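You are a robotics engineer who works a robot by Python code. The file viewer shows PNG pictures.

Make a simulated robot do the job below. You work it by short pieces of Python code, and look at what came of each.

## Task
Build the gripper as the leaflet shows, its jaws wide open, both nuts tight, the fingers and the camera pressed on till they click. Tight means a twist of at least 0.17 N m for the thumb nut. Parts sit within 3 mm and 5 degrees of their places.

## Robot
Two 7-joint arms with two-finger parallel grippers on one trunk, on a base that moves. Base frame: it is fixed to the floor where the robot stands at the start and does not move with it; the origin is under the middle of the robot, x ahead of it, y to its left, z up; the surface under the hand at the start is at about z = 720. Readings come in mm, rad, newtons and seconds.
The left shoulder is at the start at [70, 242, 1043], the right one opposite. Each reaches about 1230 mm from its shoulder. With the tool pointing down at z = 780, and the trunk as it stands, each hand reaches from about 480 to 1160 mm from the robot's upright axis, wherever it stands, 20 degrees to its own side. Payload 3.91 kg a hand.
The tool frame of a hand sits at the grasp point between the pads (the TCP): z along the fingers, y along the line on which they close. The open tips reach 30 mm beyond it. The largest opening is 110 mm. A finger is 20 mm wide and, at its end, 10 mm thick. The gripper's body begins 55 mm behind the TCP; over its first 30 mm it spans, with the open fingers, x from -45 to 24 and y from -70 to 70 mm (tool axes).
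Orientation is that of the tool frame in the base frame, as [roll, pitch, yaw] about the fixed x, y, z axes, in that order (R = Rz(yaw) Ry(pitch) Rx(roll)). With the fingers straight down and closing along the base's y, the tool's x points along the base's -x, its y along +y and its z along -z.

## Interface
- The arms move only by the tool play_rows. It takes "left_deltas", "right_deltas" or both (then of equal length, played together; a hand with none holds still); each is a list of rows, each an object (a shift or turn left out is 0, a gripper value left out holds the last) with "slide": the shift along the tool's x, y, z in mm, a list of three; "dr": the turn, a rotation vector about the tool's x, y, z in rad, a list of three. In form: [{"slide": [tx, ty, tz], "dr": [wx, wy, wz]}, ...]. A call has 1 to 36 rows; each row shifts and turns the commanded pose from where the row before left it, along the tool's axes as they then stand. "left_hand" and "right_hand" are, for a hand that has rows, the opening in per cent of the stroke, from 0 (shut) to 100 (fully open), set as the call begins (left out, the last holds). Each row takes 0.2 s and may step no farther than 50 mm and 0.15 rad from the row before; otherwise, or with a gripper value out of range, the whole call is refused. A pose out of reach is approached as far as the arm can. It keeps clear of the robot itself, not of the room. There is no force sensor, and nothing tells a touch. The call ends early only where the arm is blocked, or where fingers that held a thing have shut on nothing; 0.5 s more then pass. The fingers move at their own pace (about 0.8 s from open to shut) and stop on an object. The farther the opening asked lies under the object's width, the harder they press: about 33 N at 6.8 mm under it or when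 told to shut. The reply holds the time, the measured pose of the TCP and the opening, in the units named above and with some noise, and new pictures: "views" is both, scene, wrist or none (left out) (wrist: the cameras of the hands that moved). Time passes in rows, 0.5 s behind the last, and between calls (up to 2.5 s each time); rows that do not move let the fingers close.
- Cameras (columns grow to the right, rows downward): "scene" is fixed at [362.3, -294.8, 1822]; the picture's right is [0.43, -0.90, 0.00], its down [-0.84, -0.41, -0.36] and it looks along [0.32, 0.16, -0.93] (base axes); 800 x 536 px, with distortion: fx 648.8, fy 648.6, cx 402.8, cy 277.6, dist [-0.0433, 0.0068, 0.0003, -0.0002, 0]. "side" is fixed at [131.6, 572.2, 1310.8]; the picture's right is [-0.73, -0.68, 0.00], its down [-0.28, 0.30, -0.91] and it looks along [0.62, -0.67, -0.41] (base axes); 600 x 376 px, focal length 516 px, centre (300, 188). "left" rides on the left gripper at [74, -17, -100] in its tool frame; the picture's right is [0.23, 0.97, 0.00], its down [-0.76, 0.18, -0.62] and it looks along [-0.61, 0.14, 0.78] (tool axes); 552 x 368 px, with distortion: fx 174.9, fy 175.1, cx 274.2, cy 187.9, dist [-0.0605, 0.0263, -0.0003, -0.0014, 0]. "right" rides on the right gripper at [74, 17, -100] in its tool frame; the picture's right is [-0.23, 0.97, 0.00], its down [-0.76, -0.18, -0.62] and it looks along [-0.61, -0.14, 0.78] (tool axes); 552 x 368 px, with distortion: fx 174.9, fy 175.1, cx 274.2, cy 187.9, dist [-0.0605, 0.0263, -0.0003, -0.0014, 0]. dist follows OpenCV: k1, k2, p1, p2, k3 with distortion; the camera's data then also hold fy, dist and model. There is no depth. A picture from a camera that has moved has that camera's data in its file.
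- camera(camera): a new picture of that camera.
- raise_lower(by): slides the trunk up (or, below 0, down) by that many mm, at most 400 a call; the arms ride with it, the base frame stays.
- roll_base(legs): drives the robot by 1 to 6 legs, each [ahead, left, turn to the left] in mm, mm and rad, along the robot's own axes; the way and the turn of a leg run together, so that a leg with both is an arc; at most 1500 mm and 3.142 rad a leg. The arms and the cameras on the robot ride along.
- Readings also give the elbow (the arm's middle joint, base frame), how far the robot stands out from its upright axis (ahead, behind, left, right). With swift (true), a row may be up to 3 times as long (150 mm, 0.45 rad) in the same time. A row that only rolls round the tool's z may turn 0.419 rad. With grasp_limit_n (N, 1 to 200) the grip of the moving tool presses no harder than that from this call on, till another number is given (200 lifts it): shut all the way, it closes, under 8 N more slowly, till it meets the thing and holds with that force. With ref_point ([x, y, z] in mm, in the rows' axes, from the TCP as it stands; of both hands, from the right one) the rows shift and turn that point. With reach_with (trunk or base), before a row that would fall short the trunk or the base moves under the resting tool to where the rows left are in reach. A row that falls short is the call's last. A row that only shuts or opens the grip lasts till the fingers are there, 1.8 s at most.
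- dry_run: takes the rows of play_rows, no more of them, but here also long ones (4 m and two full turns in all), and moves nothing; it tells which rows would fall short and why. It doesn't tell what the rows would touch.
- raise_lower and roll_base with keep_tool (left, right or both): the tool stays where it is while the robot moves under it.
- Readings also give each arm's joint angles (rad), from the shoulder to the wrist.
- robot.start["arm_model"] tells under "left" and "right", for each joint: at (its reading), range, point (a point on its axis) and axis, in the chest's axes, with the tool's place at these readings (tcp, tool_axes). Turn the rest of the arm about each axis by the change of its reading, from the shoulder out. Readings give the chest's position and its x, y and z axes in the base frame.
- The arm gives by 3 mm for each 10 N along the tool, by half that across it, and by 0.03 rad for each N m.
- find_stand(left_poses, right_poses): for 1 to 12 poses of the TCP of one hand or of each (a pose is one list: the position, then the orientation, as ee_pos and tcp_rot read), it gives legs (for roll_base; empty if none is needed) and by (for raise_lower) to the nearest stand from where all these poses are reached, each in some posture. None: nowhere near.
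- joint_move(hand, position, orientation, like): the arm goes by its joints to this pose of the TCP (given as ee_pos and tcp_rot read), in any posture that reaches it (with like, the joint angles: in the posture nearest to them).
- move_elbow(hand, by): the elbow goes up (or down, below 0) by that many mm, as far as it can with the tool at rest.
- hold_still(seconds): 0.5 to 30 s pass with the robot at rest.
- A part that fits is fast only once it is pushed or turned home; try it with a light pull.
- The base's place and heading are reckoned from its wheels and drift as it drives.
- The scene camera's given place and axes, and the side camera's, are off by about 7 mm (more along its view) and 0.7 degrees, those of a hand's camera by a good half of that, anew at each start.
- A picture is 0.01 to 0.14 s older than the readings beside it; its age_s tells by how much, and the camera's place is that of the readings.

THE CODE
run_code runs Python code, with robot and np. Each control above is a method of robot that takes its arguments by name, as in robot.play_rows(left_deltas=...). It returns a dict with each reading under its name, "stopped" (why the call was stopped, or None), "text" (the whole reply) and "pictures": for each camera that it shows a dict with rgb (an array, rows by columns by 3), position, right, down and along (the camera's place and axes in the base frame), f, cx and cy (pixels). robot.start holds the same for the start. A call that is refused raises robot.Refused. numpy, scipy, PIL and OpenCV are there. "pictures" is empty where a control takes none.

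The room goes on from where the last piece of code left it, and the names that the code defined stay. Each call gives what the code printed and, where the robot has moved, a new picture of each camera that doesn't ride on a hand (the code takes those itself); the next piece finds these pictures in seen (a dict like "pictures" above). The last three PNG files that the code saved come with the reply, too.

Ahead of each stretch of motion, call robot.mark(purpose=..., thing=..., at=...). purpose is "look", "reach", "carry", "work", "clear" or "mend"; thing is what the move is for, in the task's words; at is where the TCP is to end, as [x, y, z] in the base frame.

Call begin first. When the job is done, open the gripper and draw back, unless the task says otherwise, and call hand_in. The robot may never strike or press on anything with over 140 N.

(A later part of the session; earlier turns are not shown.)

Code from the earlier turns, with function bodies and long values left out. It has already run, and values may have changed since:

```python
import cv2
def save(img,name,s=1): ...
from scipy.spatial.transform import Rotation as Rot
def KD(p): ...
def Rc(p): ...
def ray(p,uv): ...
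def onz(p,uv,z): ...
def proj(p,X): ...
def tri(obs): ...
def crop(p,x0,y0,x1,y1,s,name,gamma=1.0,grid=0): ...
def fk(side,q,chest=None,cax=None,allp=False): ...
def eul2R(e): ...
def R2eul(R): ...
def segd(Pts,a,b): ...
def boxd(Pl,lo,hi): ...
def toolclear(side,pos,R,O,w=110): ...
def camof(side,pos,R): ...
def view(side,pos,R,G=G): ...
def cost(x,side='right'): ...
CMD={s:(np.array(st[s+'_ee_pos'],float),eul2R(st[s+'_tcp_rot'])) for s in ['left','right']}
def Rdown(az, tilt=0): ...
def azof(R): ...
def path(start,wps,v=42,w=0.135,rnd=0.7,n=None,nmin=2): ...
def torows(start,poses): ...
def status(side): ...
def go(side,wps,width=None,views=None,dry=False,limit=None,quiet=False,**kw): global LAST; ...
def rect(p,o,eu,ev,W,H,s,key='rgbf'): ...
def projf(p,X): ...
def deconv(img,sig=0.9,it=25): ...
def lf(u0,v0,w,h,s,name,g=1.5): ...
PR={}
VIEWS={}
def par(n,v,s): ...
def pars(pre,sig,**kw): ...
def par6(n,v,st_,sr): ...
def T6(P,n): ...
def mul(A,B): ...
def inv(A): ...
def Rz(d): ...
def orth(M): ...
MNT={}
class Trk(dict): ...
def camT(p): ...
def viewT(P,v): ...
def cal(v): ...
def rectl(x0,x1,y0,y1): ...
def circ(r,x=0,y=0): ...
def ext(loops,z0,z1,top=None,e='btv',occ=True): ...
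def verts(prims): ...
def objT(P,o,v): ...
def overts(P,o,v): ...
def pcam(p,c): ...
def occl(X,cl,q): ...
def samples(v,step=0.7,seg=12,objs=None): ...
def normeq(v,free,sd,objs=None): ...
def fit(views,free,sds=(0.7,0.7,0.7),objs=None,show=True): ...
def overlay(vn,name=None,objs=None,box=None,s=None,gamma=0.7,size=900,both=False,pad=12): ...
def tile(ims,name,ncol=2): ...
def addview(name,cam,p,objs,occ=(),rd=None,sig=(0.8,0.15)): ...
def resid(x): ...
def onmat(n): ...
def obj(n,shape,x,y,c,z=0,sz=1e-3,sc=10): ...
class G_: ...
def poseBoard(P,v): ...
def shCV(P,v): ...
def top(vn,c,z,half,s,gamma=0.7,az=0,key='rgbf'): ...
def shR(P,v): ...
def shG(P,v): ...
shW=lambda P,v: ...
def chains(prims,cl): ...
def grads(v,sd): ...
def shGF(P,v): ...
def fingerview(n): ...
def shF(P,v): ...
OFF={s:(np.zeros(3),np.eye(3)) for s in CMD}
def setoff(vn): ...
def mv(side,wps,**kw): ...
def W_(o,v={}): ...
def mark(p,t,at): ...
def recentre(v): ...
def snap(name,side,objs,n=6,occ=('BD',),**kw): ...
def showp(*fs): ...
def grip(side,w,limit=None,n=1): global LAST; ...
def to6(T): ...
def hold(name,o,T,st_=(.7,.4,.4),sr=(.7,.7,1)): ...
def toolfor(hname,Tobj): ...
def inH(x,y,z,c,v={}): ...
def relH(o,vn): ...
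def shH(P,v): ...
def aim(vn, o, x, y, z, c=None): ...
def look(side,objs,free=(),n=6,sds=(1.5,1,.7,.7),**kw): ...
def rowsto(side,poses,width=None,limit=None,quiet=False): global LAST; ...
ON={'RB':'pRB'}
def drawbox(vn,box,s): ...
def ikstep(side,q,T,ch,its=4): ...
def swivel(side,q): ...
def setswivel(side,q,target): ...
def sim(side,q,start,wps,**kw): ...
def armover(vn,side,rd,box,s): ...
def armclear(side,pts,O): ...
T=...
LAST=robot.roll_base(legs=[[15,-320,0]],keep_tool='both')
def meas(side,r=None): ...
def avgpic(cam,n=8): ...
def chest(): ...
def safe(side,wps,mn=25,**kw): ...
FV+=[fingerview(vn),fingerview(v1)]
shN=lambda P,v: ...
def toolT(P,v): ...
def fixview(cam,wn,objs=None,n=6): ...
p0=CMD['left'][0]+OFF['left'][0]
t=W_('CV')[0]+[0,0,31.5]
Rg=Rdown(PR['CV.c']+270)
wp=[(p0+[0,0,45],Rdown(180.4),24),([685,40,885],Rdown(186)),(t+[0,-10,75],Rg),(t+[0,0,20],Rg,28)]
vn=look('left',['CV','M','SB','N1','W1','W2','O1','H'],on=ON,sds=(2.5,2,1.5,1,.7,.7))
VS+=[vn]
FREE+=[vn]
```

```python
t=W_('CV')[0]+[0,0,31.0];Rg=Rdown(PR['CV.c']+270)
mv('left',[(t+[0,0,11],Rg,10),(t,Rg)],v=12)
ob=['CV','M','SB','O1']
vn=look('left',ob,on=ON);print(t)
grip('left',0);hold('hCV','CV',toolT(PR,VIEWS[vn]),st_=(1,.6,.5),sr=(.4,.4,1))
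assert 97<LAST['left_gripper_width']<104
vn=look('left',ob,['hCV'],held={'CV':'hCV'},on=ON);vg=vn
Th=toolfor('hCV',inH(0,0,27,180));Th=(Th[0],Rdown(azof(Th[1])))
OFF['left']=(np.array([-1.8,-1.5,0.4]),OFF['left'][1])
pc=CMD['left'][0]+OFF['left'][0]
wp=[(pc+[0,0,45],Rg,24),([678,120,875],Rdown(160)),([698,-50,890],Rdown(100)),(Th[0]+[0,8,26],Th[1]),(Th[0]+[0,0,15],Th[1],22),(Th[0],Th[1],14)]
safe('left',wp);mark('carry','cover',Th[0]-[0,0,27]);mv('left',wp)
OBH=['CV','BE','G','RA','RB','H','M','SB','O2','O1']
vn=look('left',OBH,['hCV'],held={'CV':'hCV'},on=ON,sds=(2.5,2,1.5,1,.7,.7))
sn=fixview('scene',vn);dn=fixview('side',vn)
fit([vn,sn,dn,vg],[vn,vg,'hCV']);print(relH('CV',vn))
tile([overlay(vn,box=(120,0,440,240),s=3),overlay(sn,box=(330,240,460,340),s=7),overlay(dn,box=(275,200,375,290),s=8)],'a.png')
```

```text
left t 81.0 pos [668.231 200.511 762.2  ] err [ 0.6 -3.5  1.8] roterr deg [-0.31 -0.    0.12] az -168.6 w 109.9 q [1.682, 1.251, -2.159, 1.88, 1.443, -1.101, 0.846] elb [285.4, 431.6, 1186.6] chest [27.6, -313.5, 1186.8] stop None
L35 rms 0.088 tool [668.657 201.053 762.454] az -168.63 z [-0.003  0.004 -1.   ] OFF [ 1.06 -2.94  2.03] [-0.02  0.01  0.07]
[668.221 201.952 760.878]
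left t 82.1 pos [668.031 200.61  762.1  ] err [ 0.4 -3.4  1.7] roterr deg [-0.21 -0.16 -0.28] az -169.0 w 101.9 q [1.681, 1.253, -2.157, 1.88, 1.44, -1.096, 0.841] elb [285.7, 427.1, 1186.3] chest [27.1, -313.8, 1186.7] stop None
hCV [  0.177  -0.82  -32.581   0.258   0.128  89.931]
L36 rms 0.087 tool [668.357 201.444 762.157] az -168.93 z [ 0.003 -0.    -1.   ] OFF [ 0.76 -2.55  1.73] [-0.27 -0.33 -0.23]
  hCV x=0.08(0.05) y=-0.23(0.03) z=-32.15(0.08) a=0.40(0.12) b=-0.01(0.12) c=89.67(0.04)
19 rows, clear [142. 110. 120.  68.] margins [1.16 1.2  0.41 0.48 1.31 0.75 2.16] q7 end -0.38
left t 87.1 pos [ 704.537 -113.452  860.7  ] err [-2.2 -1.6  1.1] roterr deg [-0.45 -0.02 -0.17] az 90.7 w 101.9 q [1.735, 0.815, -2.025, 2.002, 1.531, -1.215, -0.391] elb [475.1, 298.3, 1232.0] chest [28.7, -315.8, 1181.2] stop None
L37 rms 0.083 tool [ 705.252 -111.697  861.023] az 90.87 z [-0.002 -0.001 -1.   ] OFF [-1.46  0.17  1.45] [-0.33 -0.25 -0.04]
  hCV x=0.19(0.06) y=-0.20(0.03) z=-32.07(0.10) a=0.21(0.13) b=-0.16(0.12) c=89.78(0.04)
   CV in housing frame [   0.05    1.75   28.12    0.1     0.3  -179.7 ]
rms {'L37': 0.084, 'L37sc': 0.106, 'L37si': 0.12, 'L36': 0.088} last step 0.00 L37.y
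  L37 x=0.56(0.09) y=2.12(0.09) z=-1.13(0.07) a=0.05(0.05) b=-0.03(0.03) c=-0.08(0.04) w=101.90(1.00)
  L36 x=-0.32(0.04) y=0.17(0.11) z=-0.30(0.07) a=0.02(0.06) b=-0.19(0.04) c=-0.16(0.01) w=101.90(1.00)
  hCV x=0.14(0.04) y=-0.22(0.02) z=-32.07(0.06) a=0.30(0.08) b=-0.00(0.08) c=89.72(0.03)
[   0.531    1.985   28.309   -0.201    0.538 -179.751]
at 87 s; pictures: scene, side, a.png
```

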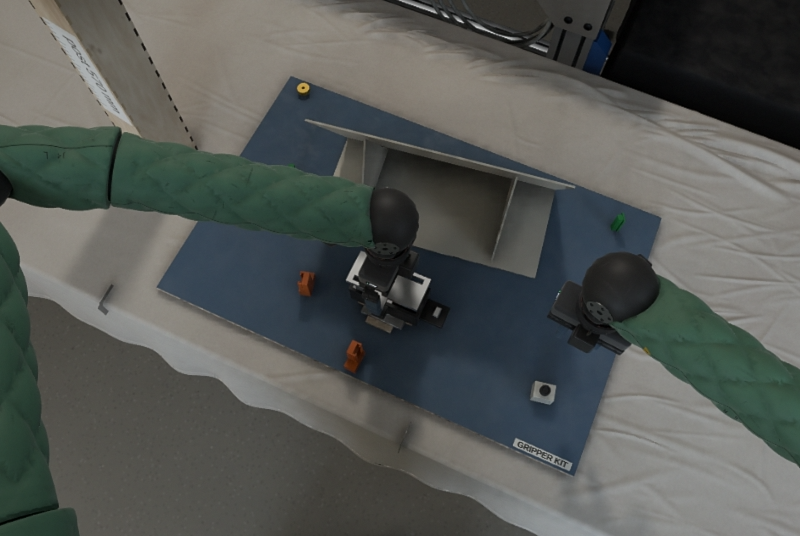

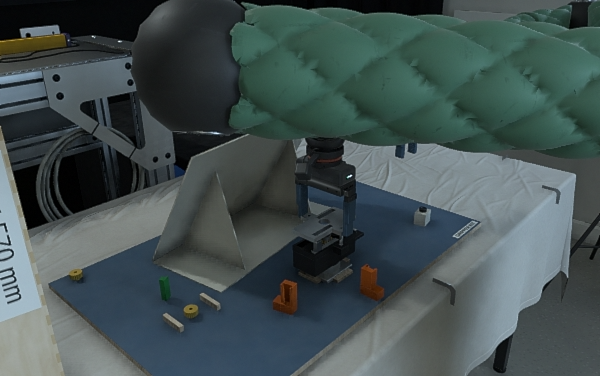

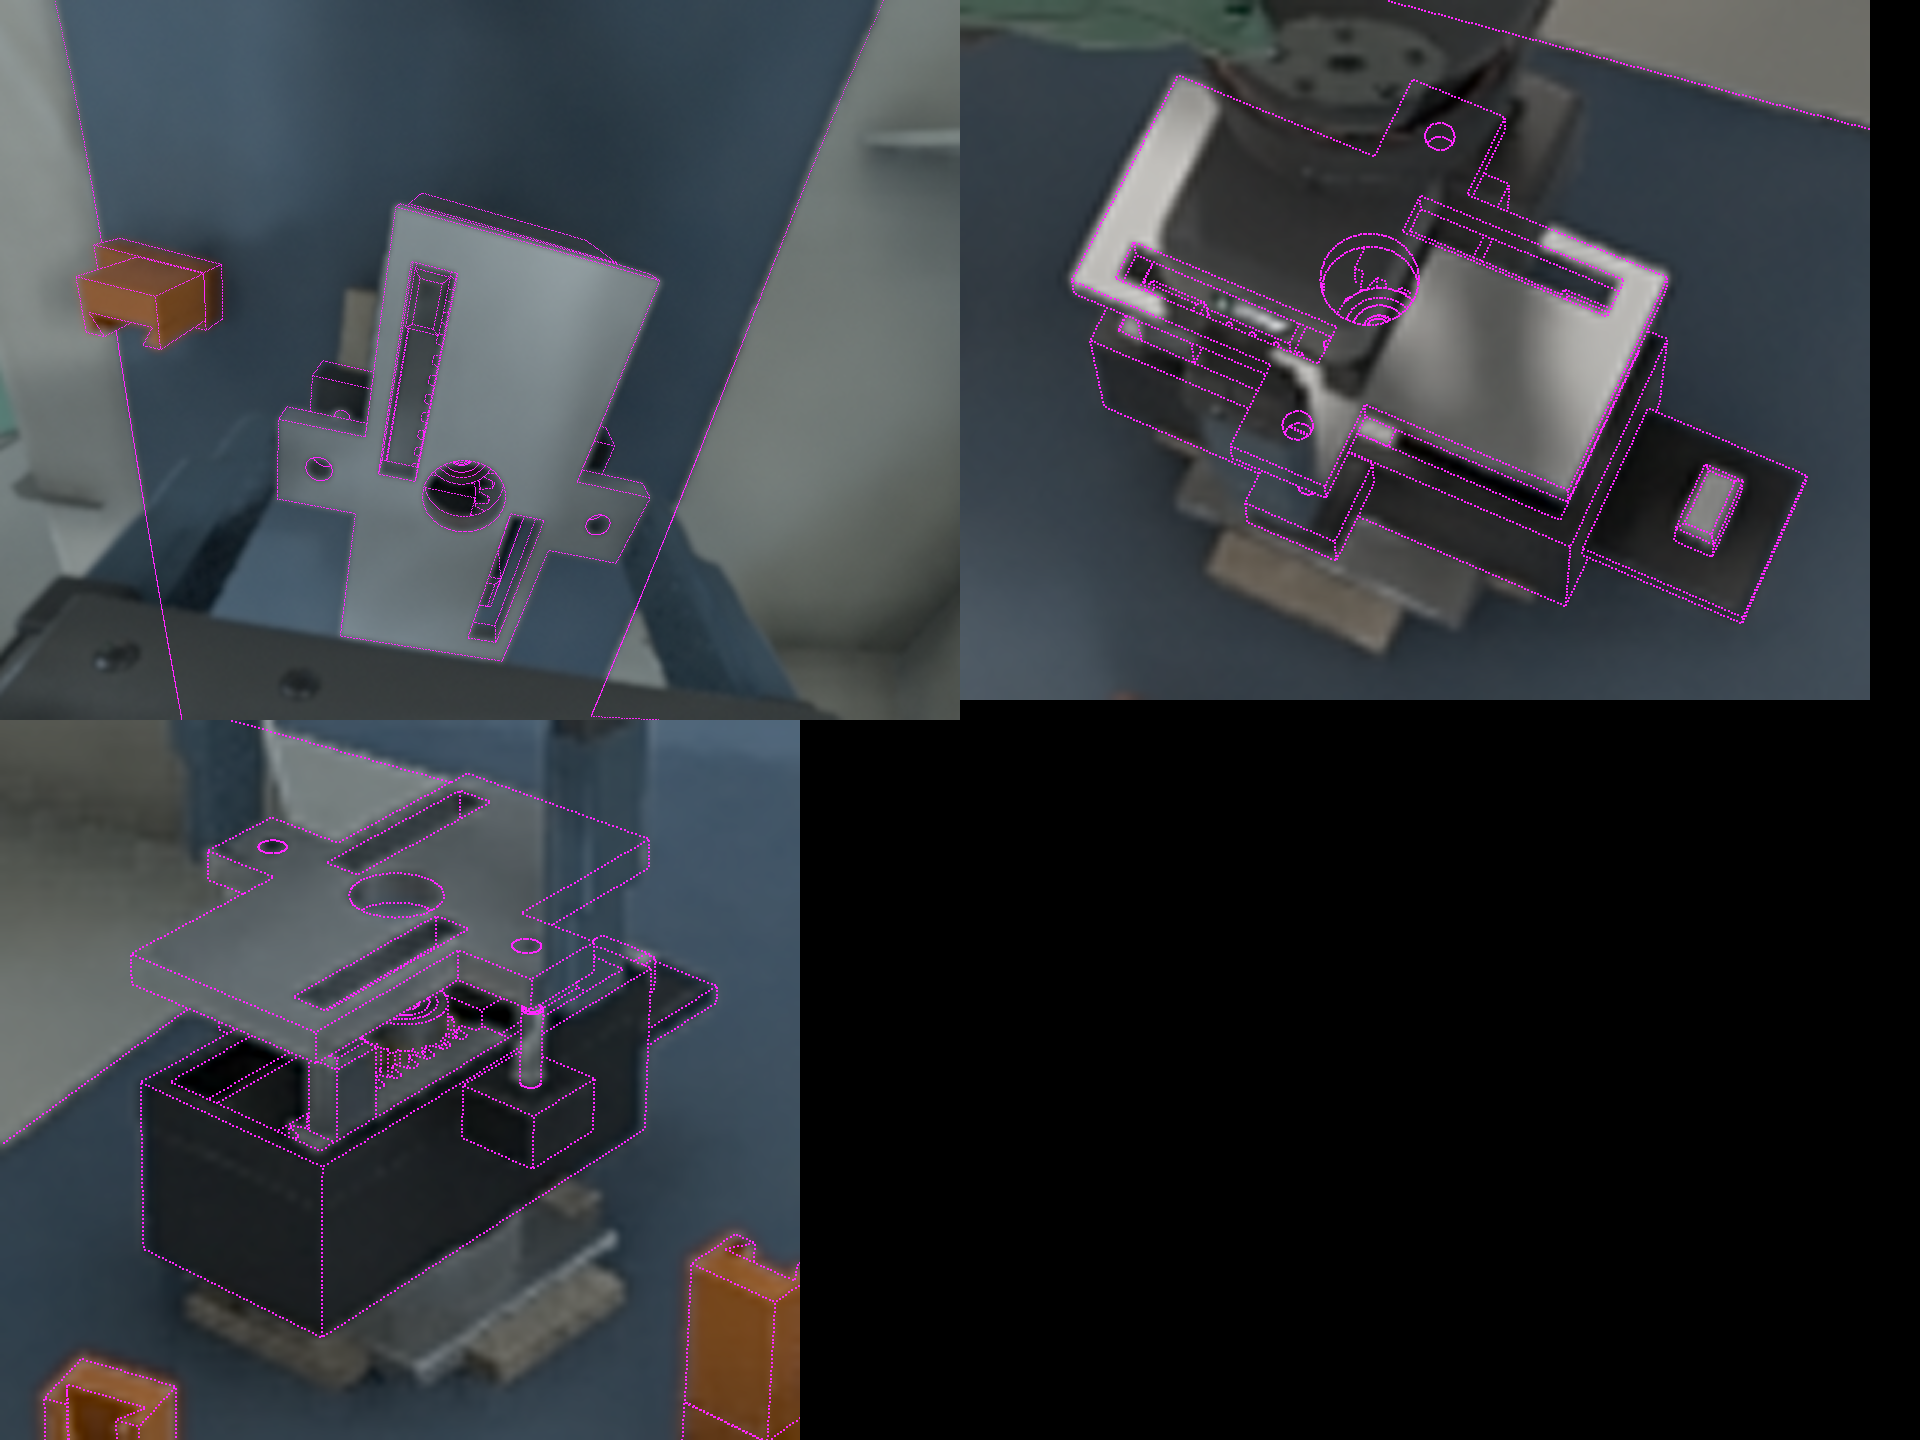

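```python
def aim(vn,o,x,y,z,c=None,level=0):
    v=VIEWS[vn];T=W_(o,v);Tt=toolT(PR,v);cur=relH(o,vn);dc=0 if c is None else (c-cur[5]+180)%360-180
    dR=Rz(dc)@Rot.from_rotvec(-level*np.radians([cur[3],cur[4],0])).as_matrix()
    p=inH(x,y,z,0,v)[0]+dR@(Tt[0]-T[0])
    return v['cmd'][0]+p-Tt[0],dR@v['cmd'][1]
def look3(side,objs,o,h,extra=(),**kw):
    vn=look(side,objs,[h],held={o:h},on=ON,**kw);sn=fixview('scene',vn);dn=fixview('side',vn)
    fit([vn,sn,dn],[vn,h]+list(extra),show=False);print('   with fixed cameras',relH(o,vn).round(2));showp(h,*extra);setoff(vn);return vn
rowsto('left',[aim(vn,'CV',0.2,0.1,z,180,.7) for z in (26,23.5,22.5)])
vn=look3('left',OBH,'CV','hCV')
```

```text
left t 88.0 pos [ 705.044 -115.15   854.8  ] err [-1.1 -1.3  1. ] roterr deg [-0.18  0.08  0.14] az 90.8 w 101.9 q [1.726, 0.806, -2.028, 2.0, 1.515, -1.213, -0.379] elb [479.7, 291.1, 1229.5] chest [28.8, -315.9, 1181.2] stop None
L38 rms 0.085 tool [ 704.68  -114.544  854.682] az 90.90 z [ 0.003  0.006 -1.   ] OFF [-1.5  -0.71  0.92] [-0.09 -0.13  0.23]
  hCV x=0.21(0.06) y=-0.21(0.03) z=-32.06(0.09) a=0.23(0.14) b=-0.12(0.12) c=89.77(0.04)
   CV in housing frame [  -0.39   -0.86   21.8     0.44    0.07 -179.68]
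   with fixed cameras [  -0.03   -0.67   22.17    0.24    0.19 -179.7 ]
  hCV x=0.25(0.05) y=-0.20(0.03) z=-31.89(0.07) a=0.24(0.11) b=-0.04(0.09) c=89.76(0.04)
tool [ 705.114 -114.329  854.884] az 90.88 z [ 0.001  0.004 -1.   ] OFF [-1.07 -0.49  1.12] [-0.2  -0.01  0.21]
at 88 s; pictures: scene, side
```

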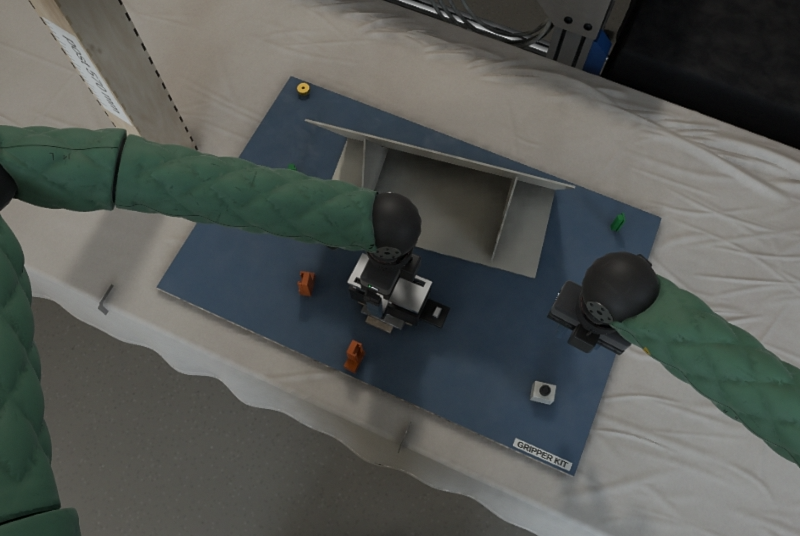

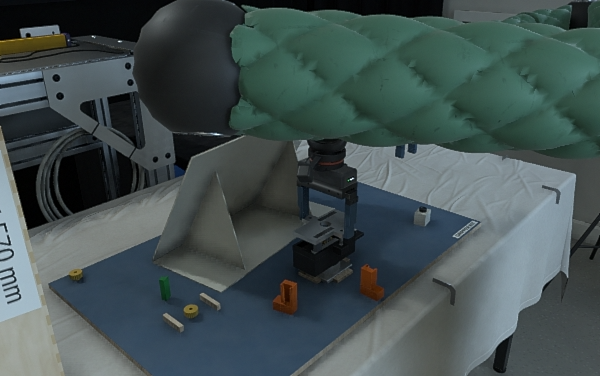

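```python
rowsto('left',[aim(vn,'CV',0.1,0,z,180.1,.5) for z in (21.8,20.5,18.5,16,14)])
vn=look3('left',OBH,'CV','hCV')
overlay(vn,'a.png',objs=['CV','RA','RB','H','BE'],both=True,size=900)
```

```text
left t 89.3 pos [ 705.742 -114.848  846.9  ] err [-0.5 -1.7  1.3] roterr deg [-0.23  0.17 -0.13] az 90.3 w 101.9 q [1.716, 0.805, -2.03, 1.993, 1.508, -1.206, -0.389] elb [481.4, 292.8, 1223.0] chest [28.6, -315.8, 1181.3] stop None
L39 rms 0.081 tool [ 705.517 -113.713  846.637] az 90.39 z [ 0.002  0.005 -1.   ] OFF [-0.74 -0.61  1.04] [ 0.03  0.05 -0.08]
  hCV x=0.12(0.06) y=-0.25(0.03) z=-32.17(0.10) a=0.42(0.14) b=0.06(0.13) c=89.65(0.04)
   CV in housing frame [  0.44  -0.13  13.64   0.26   0.33 179.7 ]
   with fixed cameras [  0.7    0.14  13.99   0.02   0.47 179.7 ]
  hCV x=0.17(0.05) y=-0.24(0.03) z=-32.01(0.08) a=0.48(0.11) b=0.17(0.10) c=89.64(0.04)
tool [ 705.815 -113.429  846.828] az 90.40 z [ 0.     0.003 -1.   ] OFF [-0.44 -0.33  1.24] [-0.1   0.13 -0.07]
at 89 s; pictures: scene, side, a.png
```

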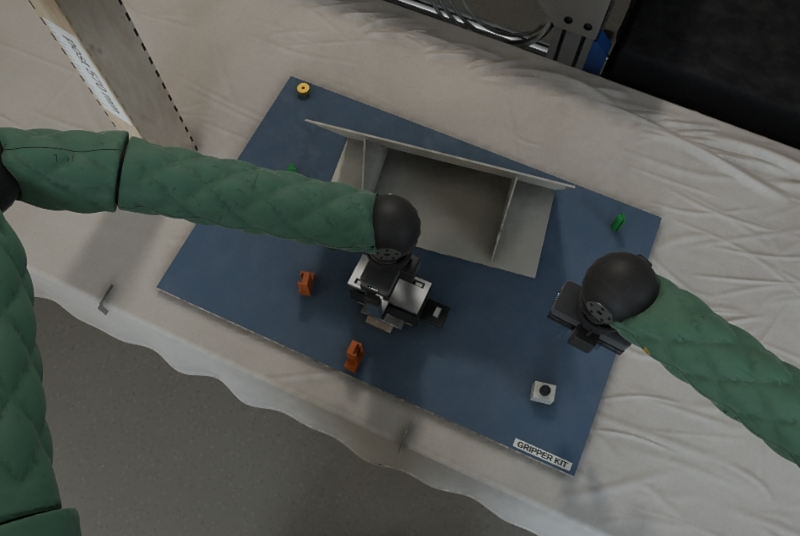

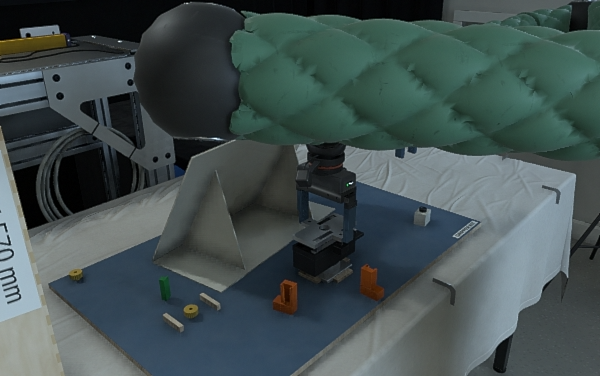

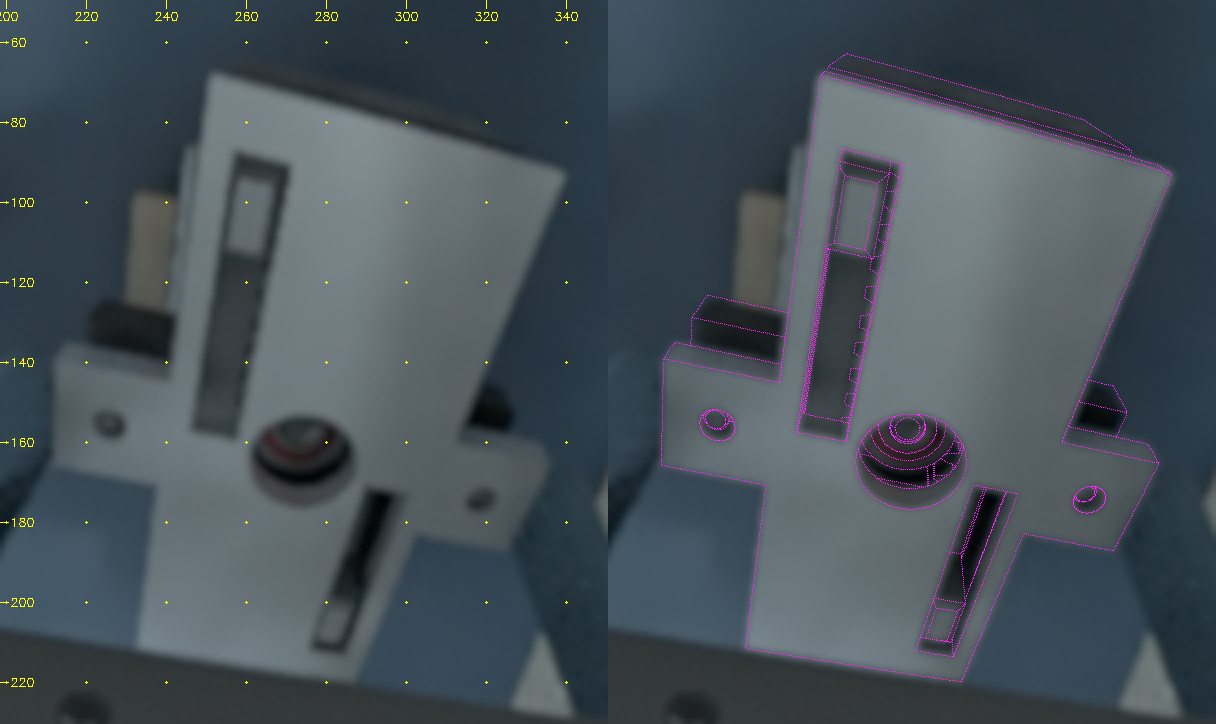

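```python
rowsto('left',[aim(vn,'CV',0.2,0,z,179.95,.6) for z in (12,9,6.5,4.5,2,0,-1.3)])
vn=look3('left',OBH,'CV','hCV')
overlay(vn,'a.png',objs=['CV','RA','RB','H','BE'],both=True,size=900)
```

```text
left t 91.0 pos [ 705.746 -115.748  832.9  ] err [ 0.1 -2.5  2.6] roterr deg [-0.05  0.27  0.14] az 90.9 w 101.9 q [1.695, 0.801, -2.033, 1.988, 1.485, -1.194, -0.374] elb [487.7, 293.3, 1215.2] chest [28.4, -315.9, 1181.4] stop None
L40 rms 0.095 tool [ 704.981 -114.131  832.652] az 90.92 z [ 0.003  0.006 -1.   ] OFF [-0.62 -0.89  2.35] [0.05 0.23 0.19]
  hCV x=0.21(0.07) y=-0.22(0.04) z=-32.10(0.11) a=0.45(0.17) b=-0.06(0.15) c=89.68(0.05)
   CV in housing frame [  -0.07   -0.44   -0.27    0.38    0.26 -179.75]
   with fixed cameras [  -0.06   -0.43   -0.09    0.21    0.16 -179.75]
  hCV x=0.21(0.06) y=-0.22(0.03) z=-32.00(0.09) a=0.36(0.13) b=0.07(0.13) c=89.68(0.05)
tool [ 704.984 -114.09   832.734] az 90.91 z [ 0.003  0.005 -1.   ] OFF [-0.62 -0.85  2.43] [0.   0.22 0.19]
at 91 s; pictures: scene, side, a.png
```

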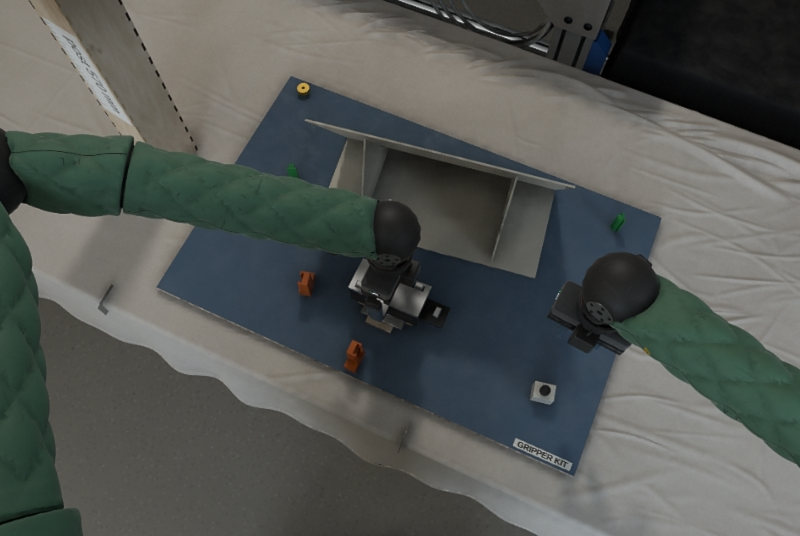

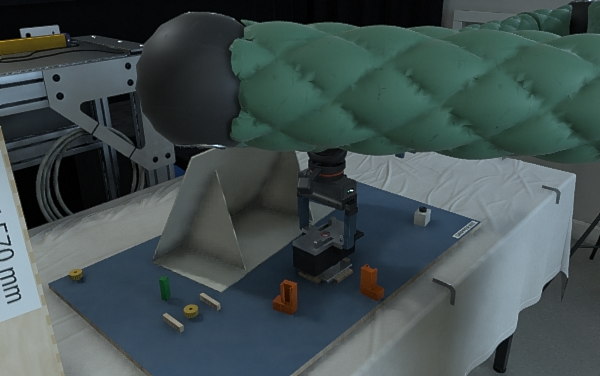

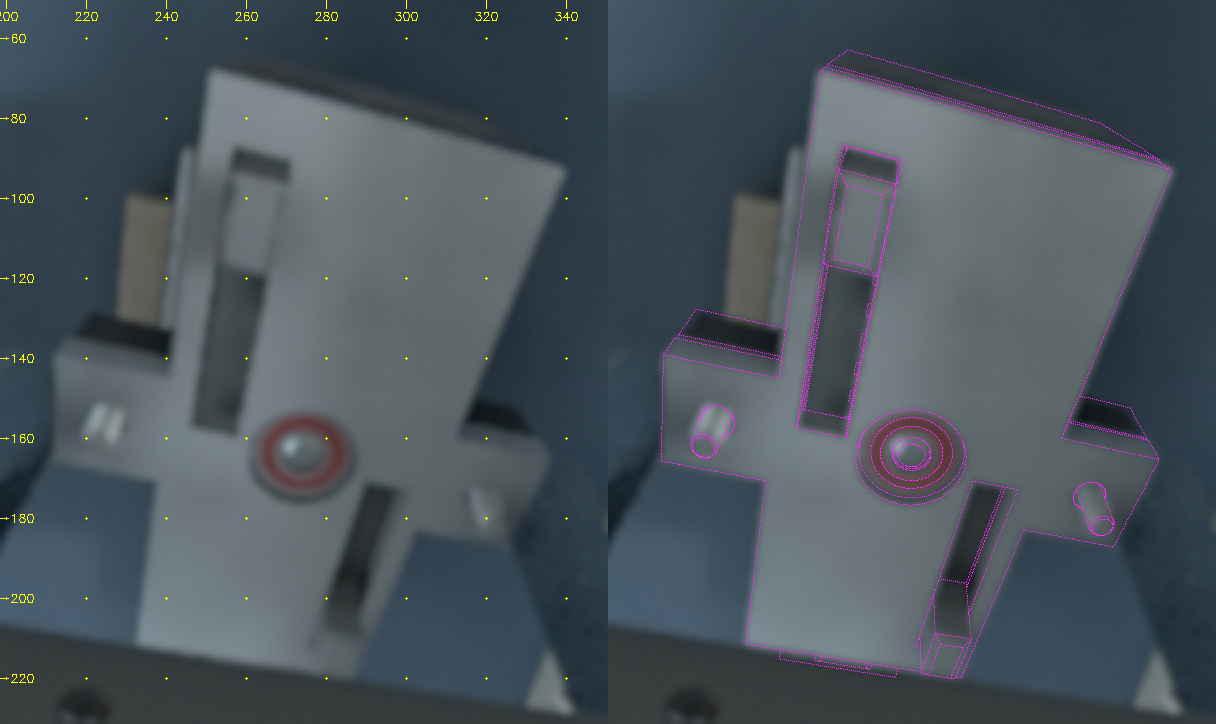

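```python
p0=CMD['left'][0]+OFF['left'][0];mark('clear','cover',p0+[0,0,40]);grip('left',110)
par6('pCV',[0,-.3,0,0,0,180.2],[.5,.5,.5],[1e-3,1e-3,.5]);ON['CV']='pCV'
vn=look('left',OBH,['pCV','pRA','pRB'],on=ON);VS+=[vn];FREE+=[vn,'pCV']
OFF['left']=(np.array([0,-1.5,.8]),np.eye(3))
mv('left',[(p0+[0,0,34],Rdown(90.9),22),(p0+[0,40,52],Rdown(102))],quiet=True)
t=W_('N1')[0]+[0,0,35.5];Rg=Rdown(235)
wp=[([725,80,880],Rdown(185)),(t+[-8,-5,70],Rg),(t+[0,0,22],Rg,28)]
safe('left',wp);mark('reach','thumb nut',t);mv('left',wp,width=37)
vn=look('left',['M','SB','N1','W1','W2','O1'],on=ON,sds=(2.5,2,1.5,1,.7,.7))
snap('S5','scene',['H','CV','RA','RB','BE','M','SB','O1','O2','C'],n=8,on=ON)
VS+=[vn,'S5'];FREE+=[vn];FV.append(fingerview(vn))
fit(VS+FV,FREE,sds=(.7,.7),show=False);showp('left','n','N1','H','pCV','pBE','pRA','pRB',vn);setoff(vn)
overlay(vn,'a.png',box=(0,0,552,240),s=3)
def camover(vn_,T,side,box,s):
    pc=cal(vn_);c=crop(VIEWS[vn_]['p'],*box,s,None,.6);X=T[0]+T[1]@[82,MNT[side][0][1],-112];u=(projf(pc,X)[0]-box[:2]+.5)*s
    cv2.circle(c,tuple(u.astype(int).tolist()),int(26*pc['f']/((X-pc['position'])@pc['along'])*s),(255,255,0),1);return c
T=toolT(PR,VIEWS['L0']);tile([camover('S0',T,'left',(180,20,280,110),7),camover('D0',T,'left',(120,45,220,135),7)],'b.png')
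```

```text
left t 91.6 pos [ 703.945 -115.654  830.7  ] err [-1.7 -2.4  0.4] roterr deg [-0.11  0.04  0.08] az 90.8 w 109.8 q [1.693, 0.799, -2.035, 1.99, 1.477, -1.192, -0.368] elb [485.6, 290.0, 1214.5] chest [28.8, -315.9, 1181.2] stop None
L41 rms 0.096 tool [ 705.125 -114.32   830.481] az 90.88 z [ 0.006  0.006 -1.   ] OFF [-0.48 -1.08  0.18] [0.07 0.1  0.15]
  pCV x=0.04(0.08) y=-0.57(0.08) z=-0.45(0.11) c=180.02(0.05)
  pRA x=-19.02(0.14) y=44.87(0.15) z=-10.75(0.48) c=-90.04(0.56)
  pRB x=18.98(0.31) y=-44.58(0.49) z=-10.76(0.44) c=90.11(0.67)
21 rows, clear [113.  30. 149.  11.] margins [1.19 1.3  0.49 0.5  1.29 0.75 1.42] q7 end 1.57
Traceback (most recent call last):
  File "code57", line 9, in <module>
    safe('left',wp);mark('reach','thumb nut',t);mv('left',wp,width=37)
    ~~~~^^^^^^^^^^^
  File "code46", line 20, in safe
    c=np.min(c,0);qs=np.array(qs);print(len(qs),'rows, clear',c.round(),'margins',np.minimum(qs-rg[:,0],rg[:,1]-qs).min(0).round(2),'q7 end %.2f'%q[6]);assert c.min()>mn
                                                                                                                                                               ^^^^^^^^^^
AssertionError
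at 93 s; pictures: scene, side
```

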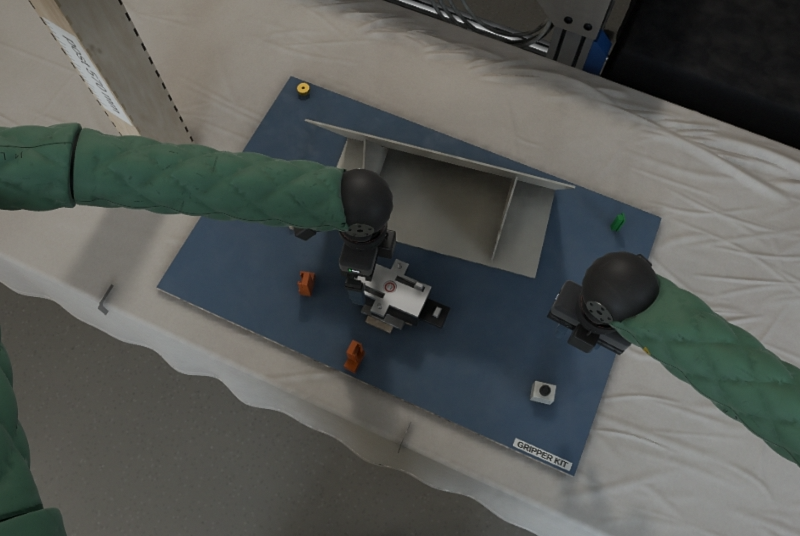

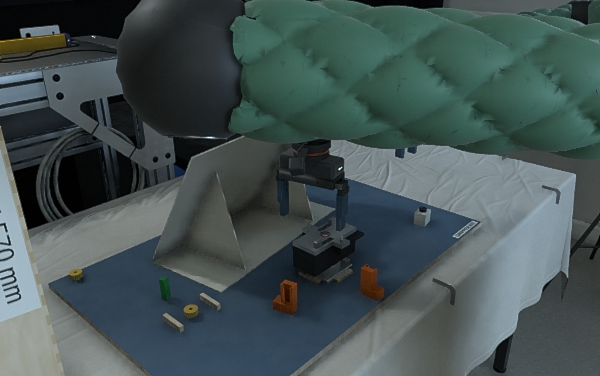

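```python
wp=[([712,90,868],Rdown(185)),([742,162,822],Rdown(225)),(t+[-3,0,36],Rg,30),(t+[0,0,22],Rg,20)]
safe('left',wp);mark('reach','thumb nut',t);mv('left',wp,width=37)
vn=look('left',['M','SB','N1','W1','W2','O1'],on=ON,sds=(2.5,2,1.5,1,.7,.7))
snap('S5','scene',['H','CV','RA','RB','BE','M','SB','O1','O2','C'],n=8,on=ON)
VS+=[vn,'S5'];FREE+=[vn];FV.append(fingerview(vn))
fit(VS+FV,FREE,sds=(.7,.7),show=False);showp('left','n','N1','H','pCV','pBE','pRA','pRB',vn);setoff(vn)
overlay(vn,'a.png',box=(0,0,552,240),s=3)
def camover(vn_,T,side,box,s):
    pc=cal(vn_);c=crop(VIEWS[vn_]['p'],*box,s,None,.6);X=T[0]+T[1]@[82,MNT[side][0][1],-112];u=(projf(pc,X)[0]-box[:2]+.5)*s
    cv2.circle(c,tuple(u.astype(int).tolist()),int(26*pc['f']/((X-pc['position'])@pc['along'])*s),(255,255,0),1);return c
T=toolT(PR,VIEWS['L0']);tile([camover('S0',T,'left',(180,20,280,110),7),camover('D0',T,'left',(120,45,220,135),7)],'b.png')
```

```text
20 rows, clear [113.  31. 148.  36.] margins [1.2  1.3  0.49 0.49 1.3  0.76 1.43] q7 end 1.57
left t 97.8 pos [780.096 157.94  786.4  ] err [-2.  -3.3 -0.2] roterr deg [-0.37 -0.13 -0.14] az -125.1 w 36.8 q [1.635, 1.061, -2.047, 1.677, 1.553, -1.14, 1.569] elb [379.6, 382.5, 1191.4] chest [27.7, -313.6, 1187.8] stop None
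L42 rms 0.059 tool [781.313 158.037 786.335] az -125.10 z [ 0.    -0.003 -1.   ] OFF [-0.78 -3.19 -0.24] [-0.19 -0.02 -0.1 ]
  left x=0.82(0.11) y=0.16(0.13) z=-1.65(0.30) a=0.03(0.04) b=-0.16(0.05) c=0.09(0.05)
  n r=12.07(0.03) h=15.11(0.11) ri=3.34(0.06) hz=4.84(0.54)
  N1 x=781.89(0.31) y=159.61(0.31)
  H x=705.29(0.22) y=-113.44(0.22) z=70.95(0.07) c=0.37(0.04)
  pCV x=0.02(0.05) y=-0.57(0.06) z=-0.42(0.12) c=180.02(0.04)
  pBE x=-0.06(0.12) y=-0.30(0.06) z=-1.13(0.29)
  pRA x=-19.24(0.06) y=45.08(0.05) z=-11.01(0.13) c=-89.97(0.09)
  pRB x=19.18(0.03) y=-45.10(0.04) z=-11.05(0.11) c=90.15(0.06)
  L42 x=-0.86(0.32) y=-0.98(0.28) z=-0.45(0.28) a=0.00(0.08) b=-0.04(0.05) c=-0.07(0.05) w=38.10(0.17)
tool [781.089 157.954 786.401] az -125.12 z [ 0.001 -0.004 -1.   ] OFF [-1.   -3.28 -0.18] [-0.2  -0.04 -0.12]
at 98 s; pictures: scene, side, a.png, b.png
```

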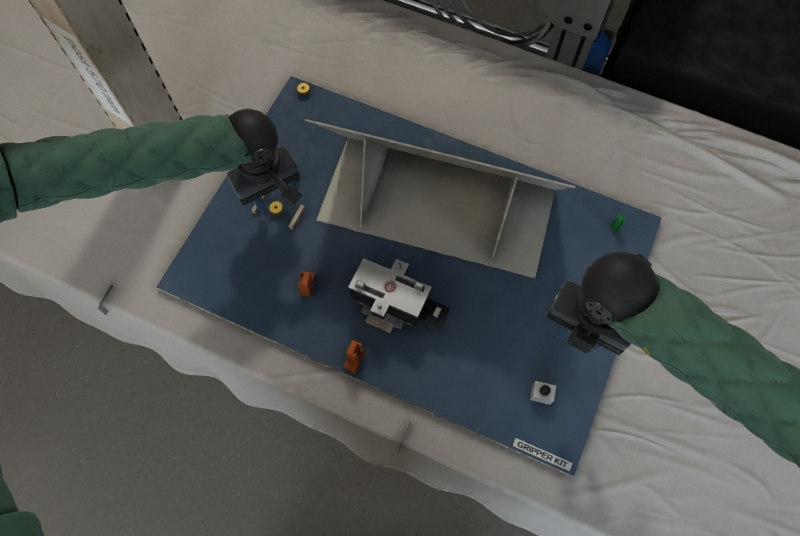

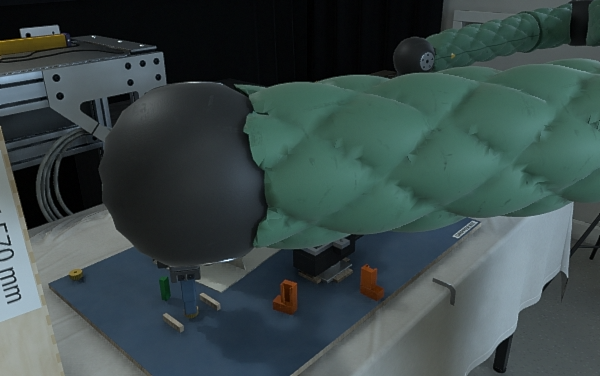

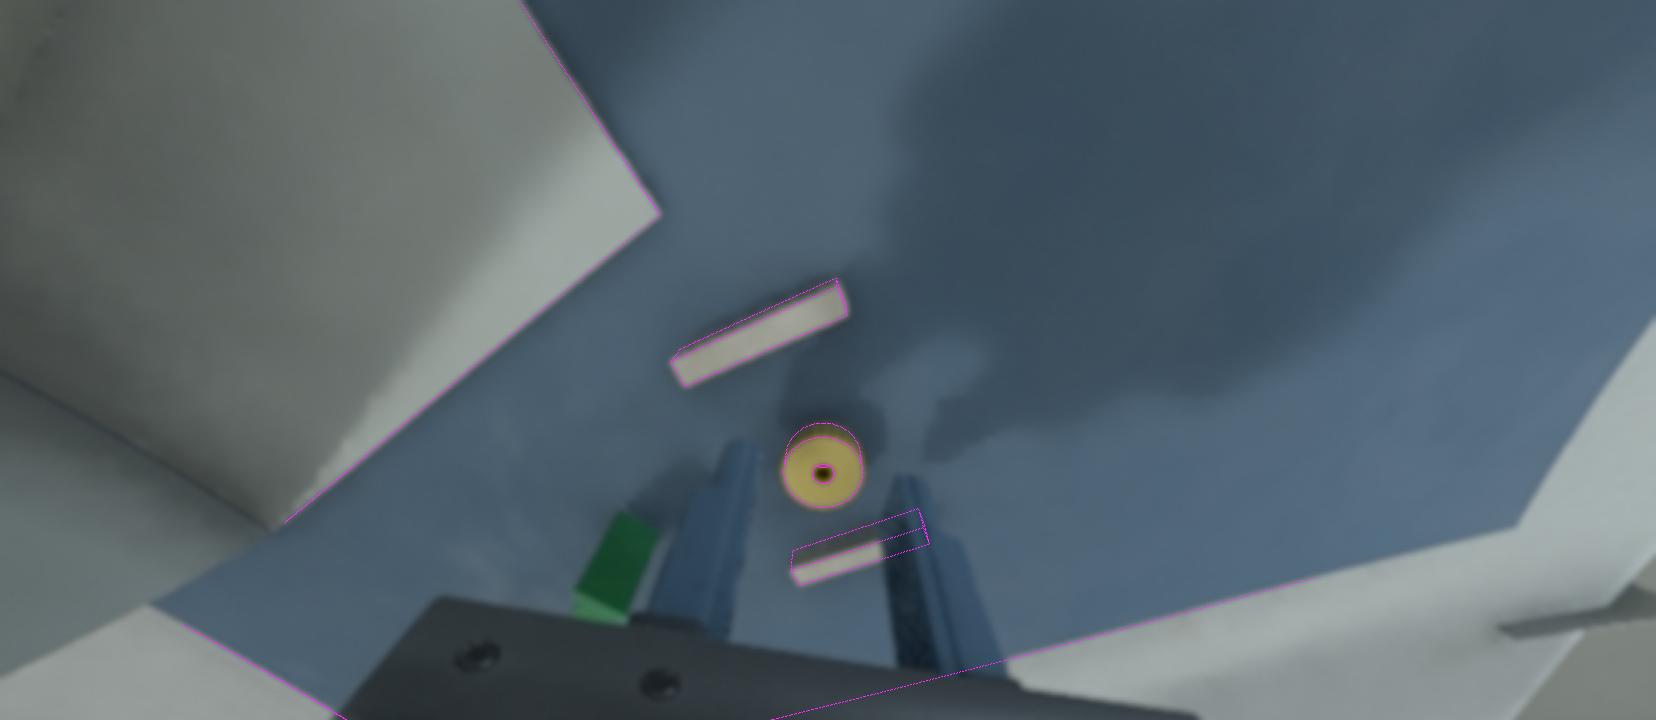

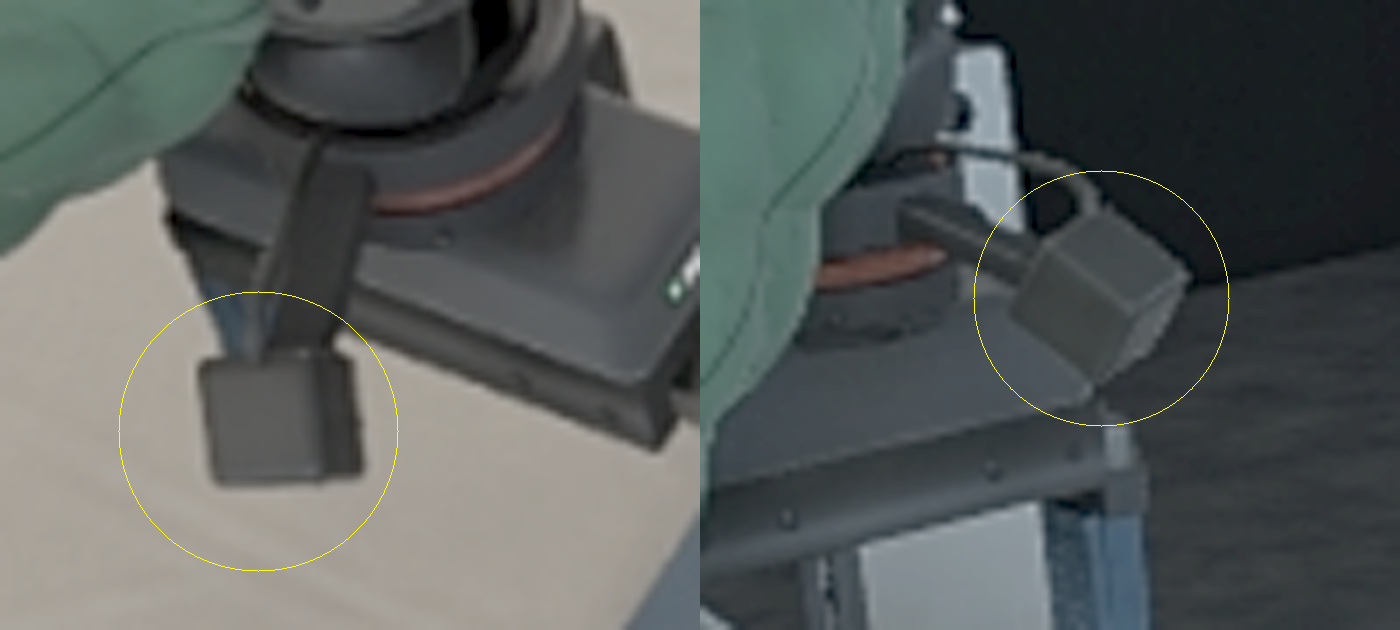

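```python
t=W_('N1')[0]+[0,0,34.5];Rg=Rdown(235)
mv('left',[(t+[0,0,12],Rg,10),(t,Rg)],v=12)
ob=['M','SB','N1','W1','W2','O1']
vn=look('left',ob,on=ON);print(t)
grip('left',0,limit=22);hold('hN1','N1',toolT(PR,VIEWS[vn]),st_=(1,.4,.4),sr=(.3,.3,1e-3));par('hN1.y',-.2,.4)
assert 21<LAST['left_gripper_width']<26
vn=look('left',ob,['hN1'],held={'N1':'hN1'},on=ON)
Th=toolfor('hN1',inH(-40,0,27,35));Th=(Th[0],Rdown(azof(Th[1])))
OFF['left']=(np.array([-1.5,-1.8,0.4]),np.eye(3));pc=CMD['left'][0]+OFF['left'][0]
wp=[(pc+[-2,0,32],Rg,22),([735,158,835],Rdown(238)),([690,70,890],Rdown(252)),(Th[0]+[0,20,28],Th[1]),(Th[0]+[0,0,15],Th[1],22),(Th[0],Th[1],14)]
safe('left',wp);mark('carry','thumb nut',Th[0]-[0,0,12]);mv('left',wp)
OBH=['CV','BE','RA','RB','H','M','SB','O2','O1']
vn=look3('left',OBH+['N1'],'N1','hN1',sds=(2.5,2,1.5,1,.7,.7))
overlay(vn,'a.png',objs=['CV','RA','RB','H','BE','N1'],both=True,size=900)
```

```text
left t 99.4 pos [782.091 159.148 764.2  ] err [-0.8 -3.7 -0.4] roterr deg [-0.39 -0.01 -0.21] az -125.1 w 36.8 q [1.623, 1.045, -2.072, 1.656, 1.553, -1.105, 1.564] elb [386.6, 379.7, 1181.8] chest [29.0, -313.2, 1185.6] stop None
L43 rms 0.064 tool [782.867 159.41  765.01 ] az -125.19 z [ 0.001 -0.003 -1.   ] OFF [-0.03 -3.47  0.4 ] [-0.37 -0.08 -0.31]
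[781.894 159.608 764.428]
left t 100.5 pos [782.093 158.648 764.3  ] err [-0.8 -4.2 -0.3] roterr deg [ 0.05 -0.17 -0.27] az -125.1 w 23.9 q [1.623, 1.044, -2.073, 1.66, 1.545, -1.107, 1.573] elb [386.6, 379.7, 1181.8] chest [29.1, -313.2, 1185.6] stop None
hN1 [  0.332  -0.992 -35.08   -0.136   0.111 125.192]
L44 rms 0.073 tool [783.391 158.395 765.037] az -125.18 z [-0.003  0.002 -1.   ] OFF [ 0.5  -4.49  0.43] [-0.06  0.16 -0.3 ]
  hN1 x=-0.61(0.24) y=-0.32(0.14) z=-35.21(0.34) a=-0.07(0.29) b=0.07(0.28)
14 rows, clear [111.  34. 146.  39.] margins [1.18 1.25 0.49 0.4  1.31 0.73 0.18] q7 end 2.82
left t 104.4 pos [ 663.443 -115.01   862.   ] err [-3.6 -2.5 -0.7] roterr deg [-0.06 -0.02 -0.2 ] az -90.0 w 23.9 q [1.717, 0.852, -2.012, 2.096, 1.48, -1.236, 2.808] elb [466.6, 310.6, 1227.3] chest [26.3, -316.0, 1184.9] stop None
L45 rms 0.095 tool [ 664.408 -115.189  862.43 ] az -89.84 z [-0.004  0.002 -1.   ] OFF [-2.66 -2.73 -0.26] [ 0.09  0.22 -0.01]
  hN1 x=-0.39(0.25) y=-0.22(0.15) z=-34.96(0.35) a=-0.12(0.29) b=0.15(0.29)
   N1 in housing frame [-41.24  -1.04  26.59   0.24   0.34  34.99]
   with fixed cameras [-41.26  -1.01  26.54   0.25   0.33  34.99]
  hN1 x=-0.42(0.19) y=-0.24(0.14) z=-35.01(0.26) a=-0.11(0.29) b=0.16(0.29)
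tool [ 664.407 -115.189  862.429] az -89.84 z [-0.004  0.002 -1.   ] OFF [-2.66 -2.73 -0.26] [ 0.09  0.22 -0.01]
at 104 s; pictures: scene, side, a.png
```

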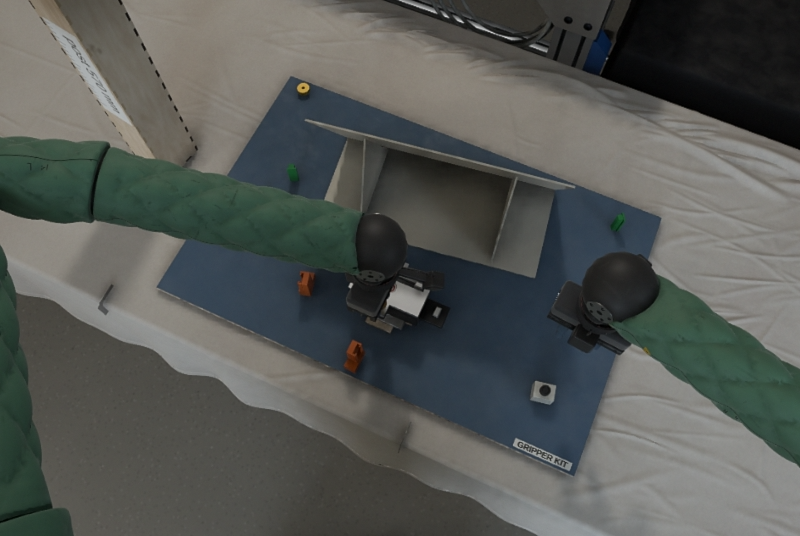

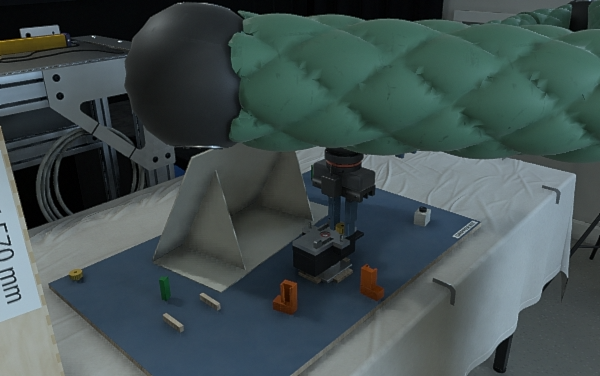

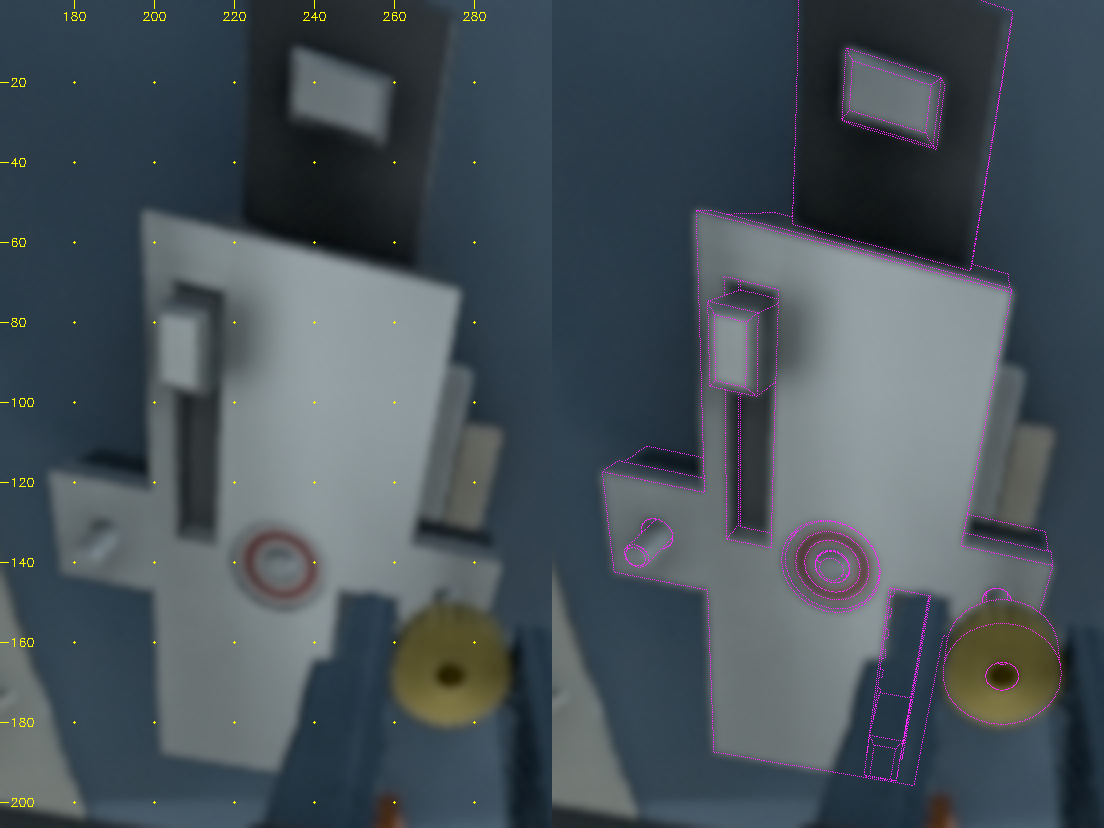

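```python
VS+=[vn];FREE+=[vn,'hN1']
rowsto('left',[aim(vn,'N1',-40.05,0,z,None,.6) for z in (25,23,21.5,19.5,17.5,16)])
vn=look('left',OBH+['N1'],['hN1'],held={'N1':'hN1'},on=ON)
```

```text
left t 105.9 pos [ 666.039 -114.1    855.2  ] err [-2.1 -2.7  3. ] roterr deg [-0.31  0.16 -0.26] az -90.1 w 23.9 q [1.703, 0.852, -2.011, 2.086, 1.471, -1.223, 2.8] elb [466.5, 312.7, 1219.5] chest [25.8, -316.2, 1185.0] stop None
L46 rms 0.095 tool [ 667.879 -114.129  855.582] az -89.86 z [-0.    -0.007 -1.   ] OFF [-0.27 -2.78  3.43] [-0.25  0.22 -0.04]
  hN1 x=-0.39(0.25) y=-0.26(0.15) z=-34.95(0.36) a=-0.13(0.29) b=0.13(0.29)
   N1 in housing frame [-37.69  -0.31  19.75  -0.28   0.15  34.96]
at 106 s; pictures: scene, side
```

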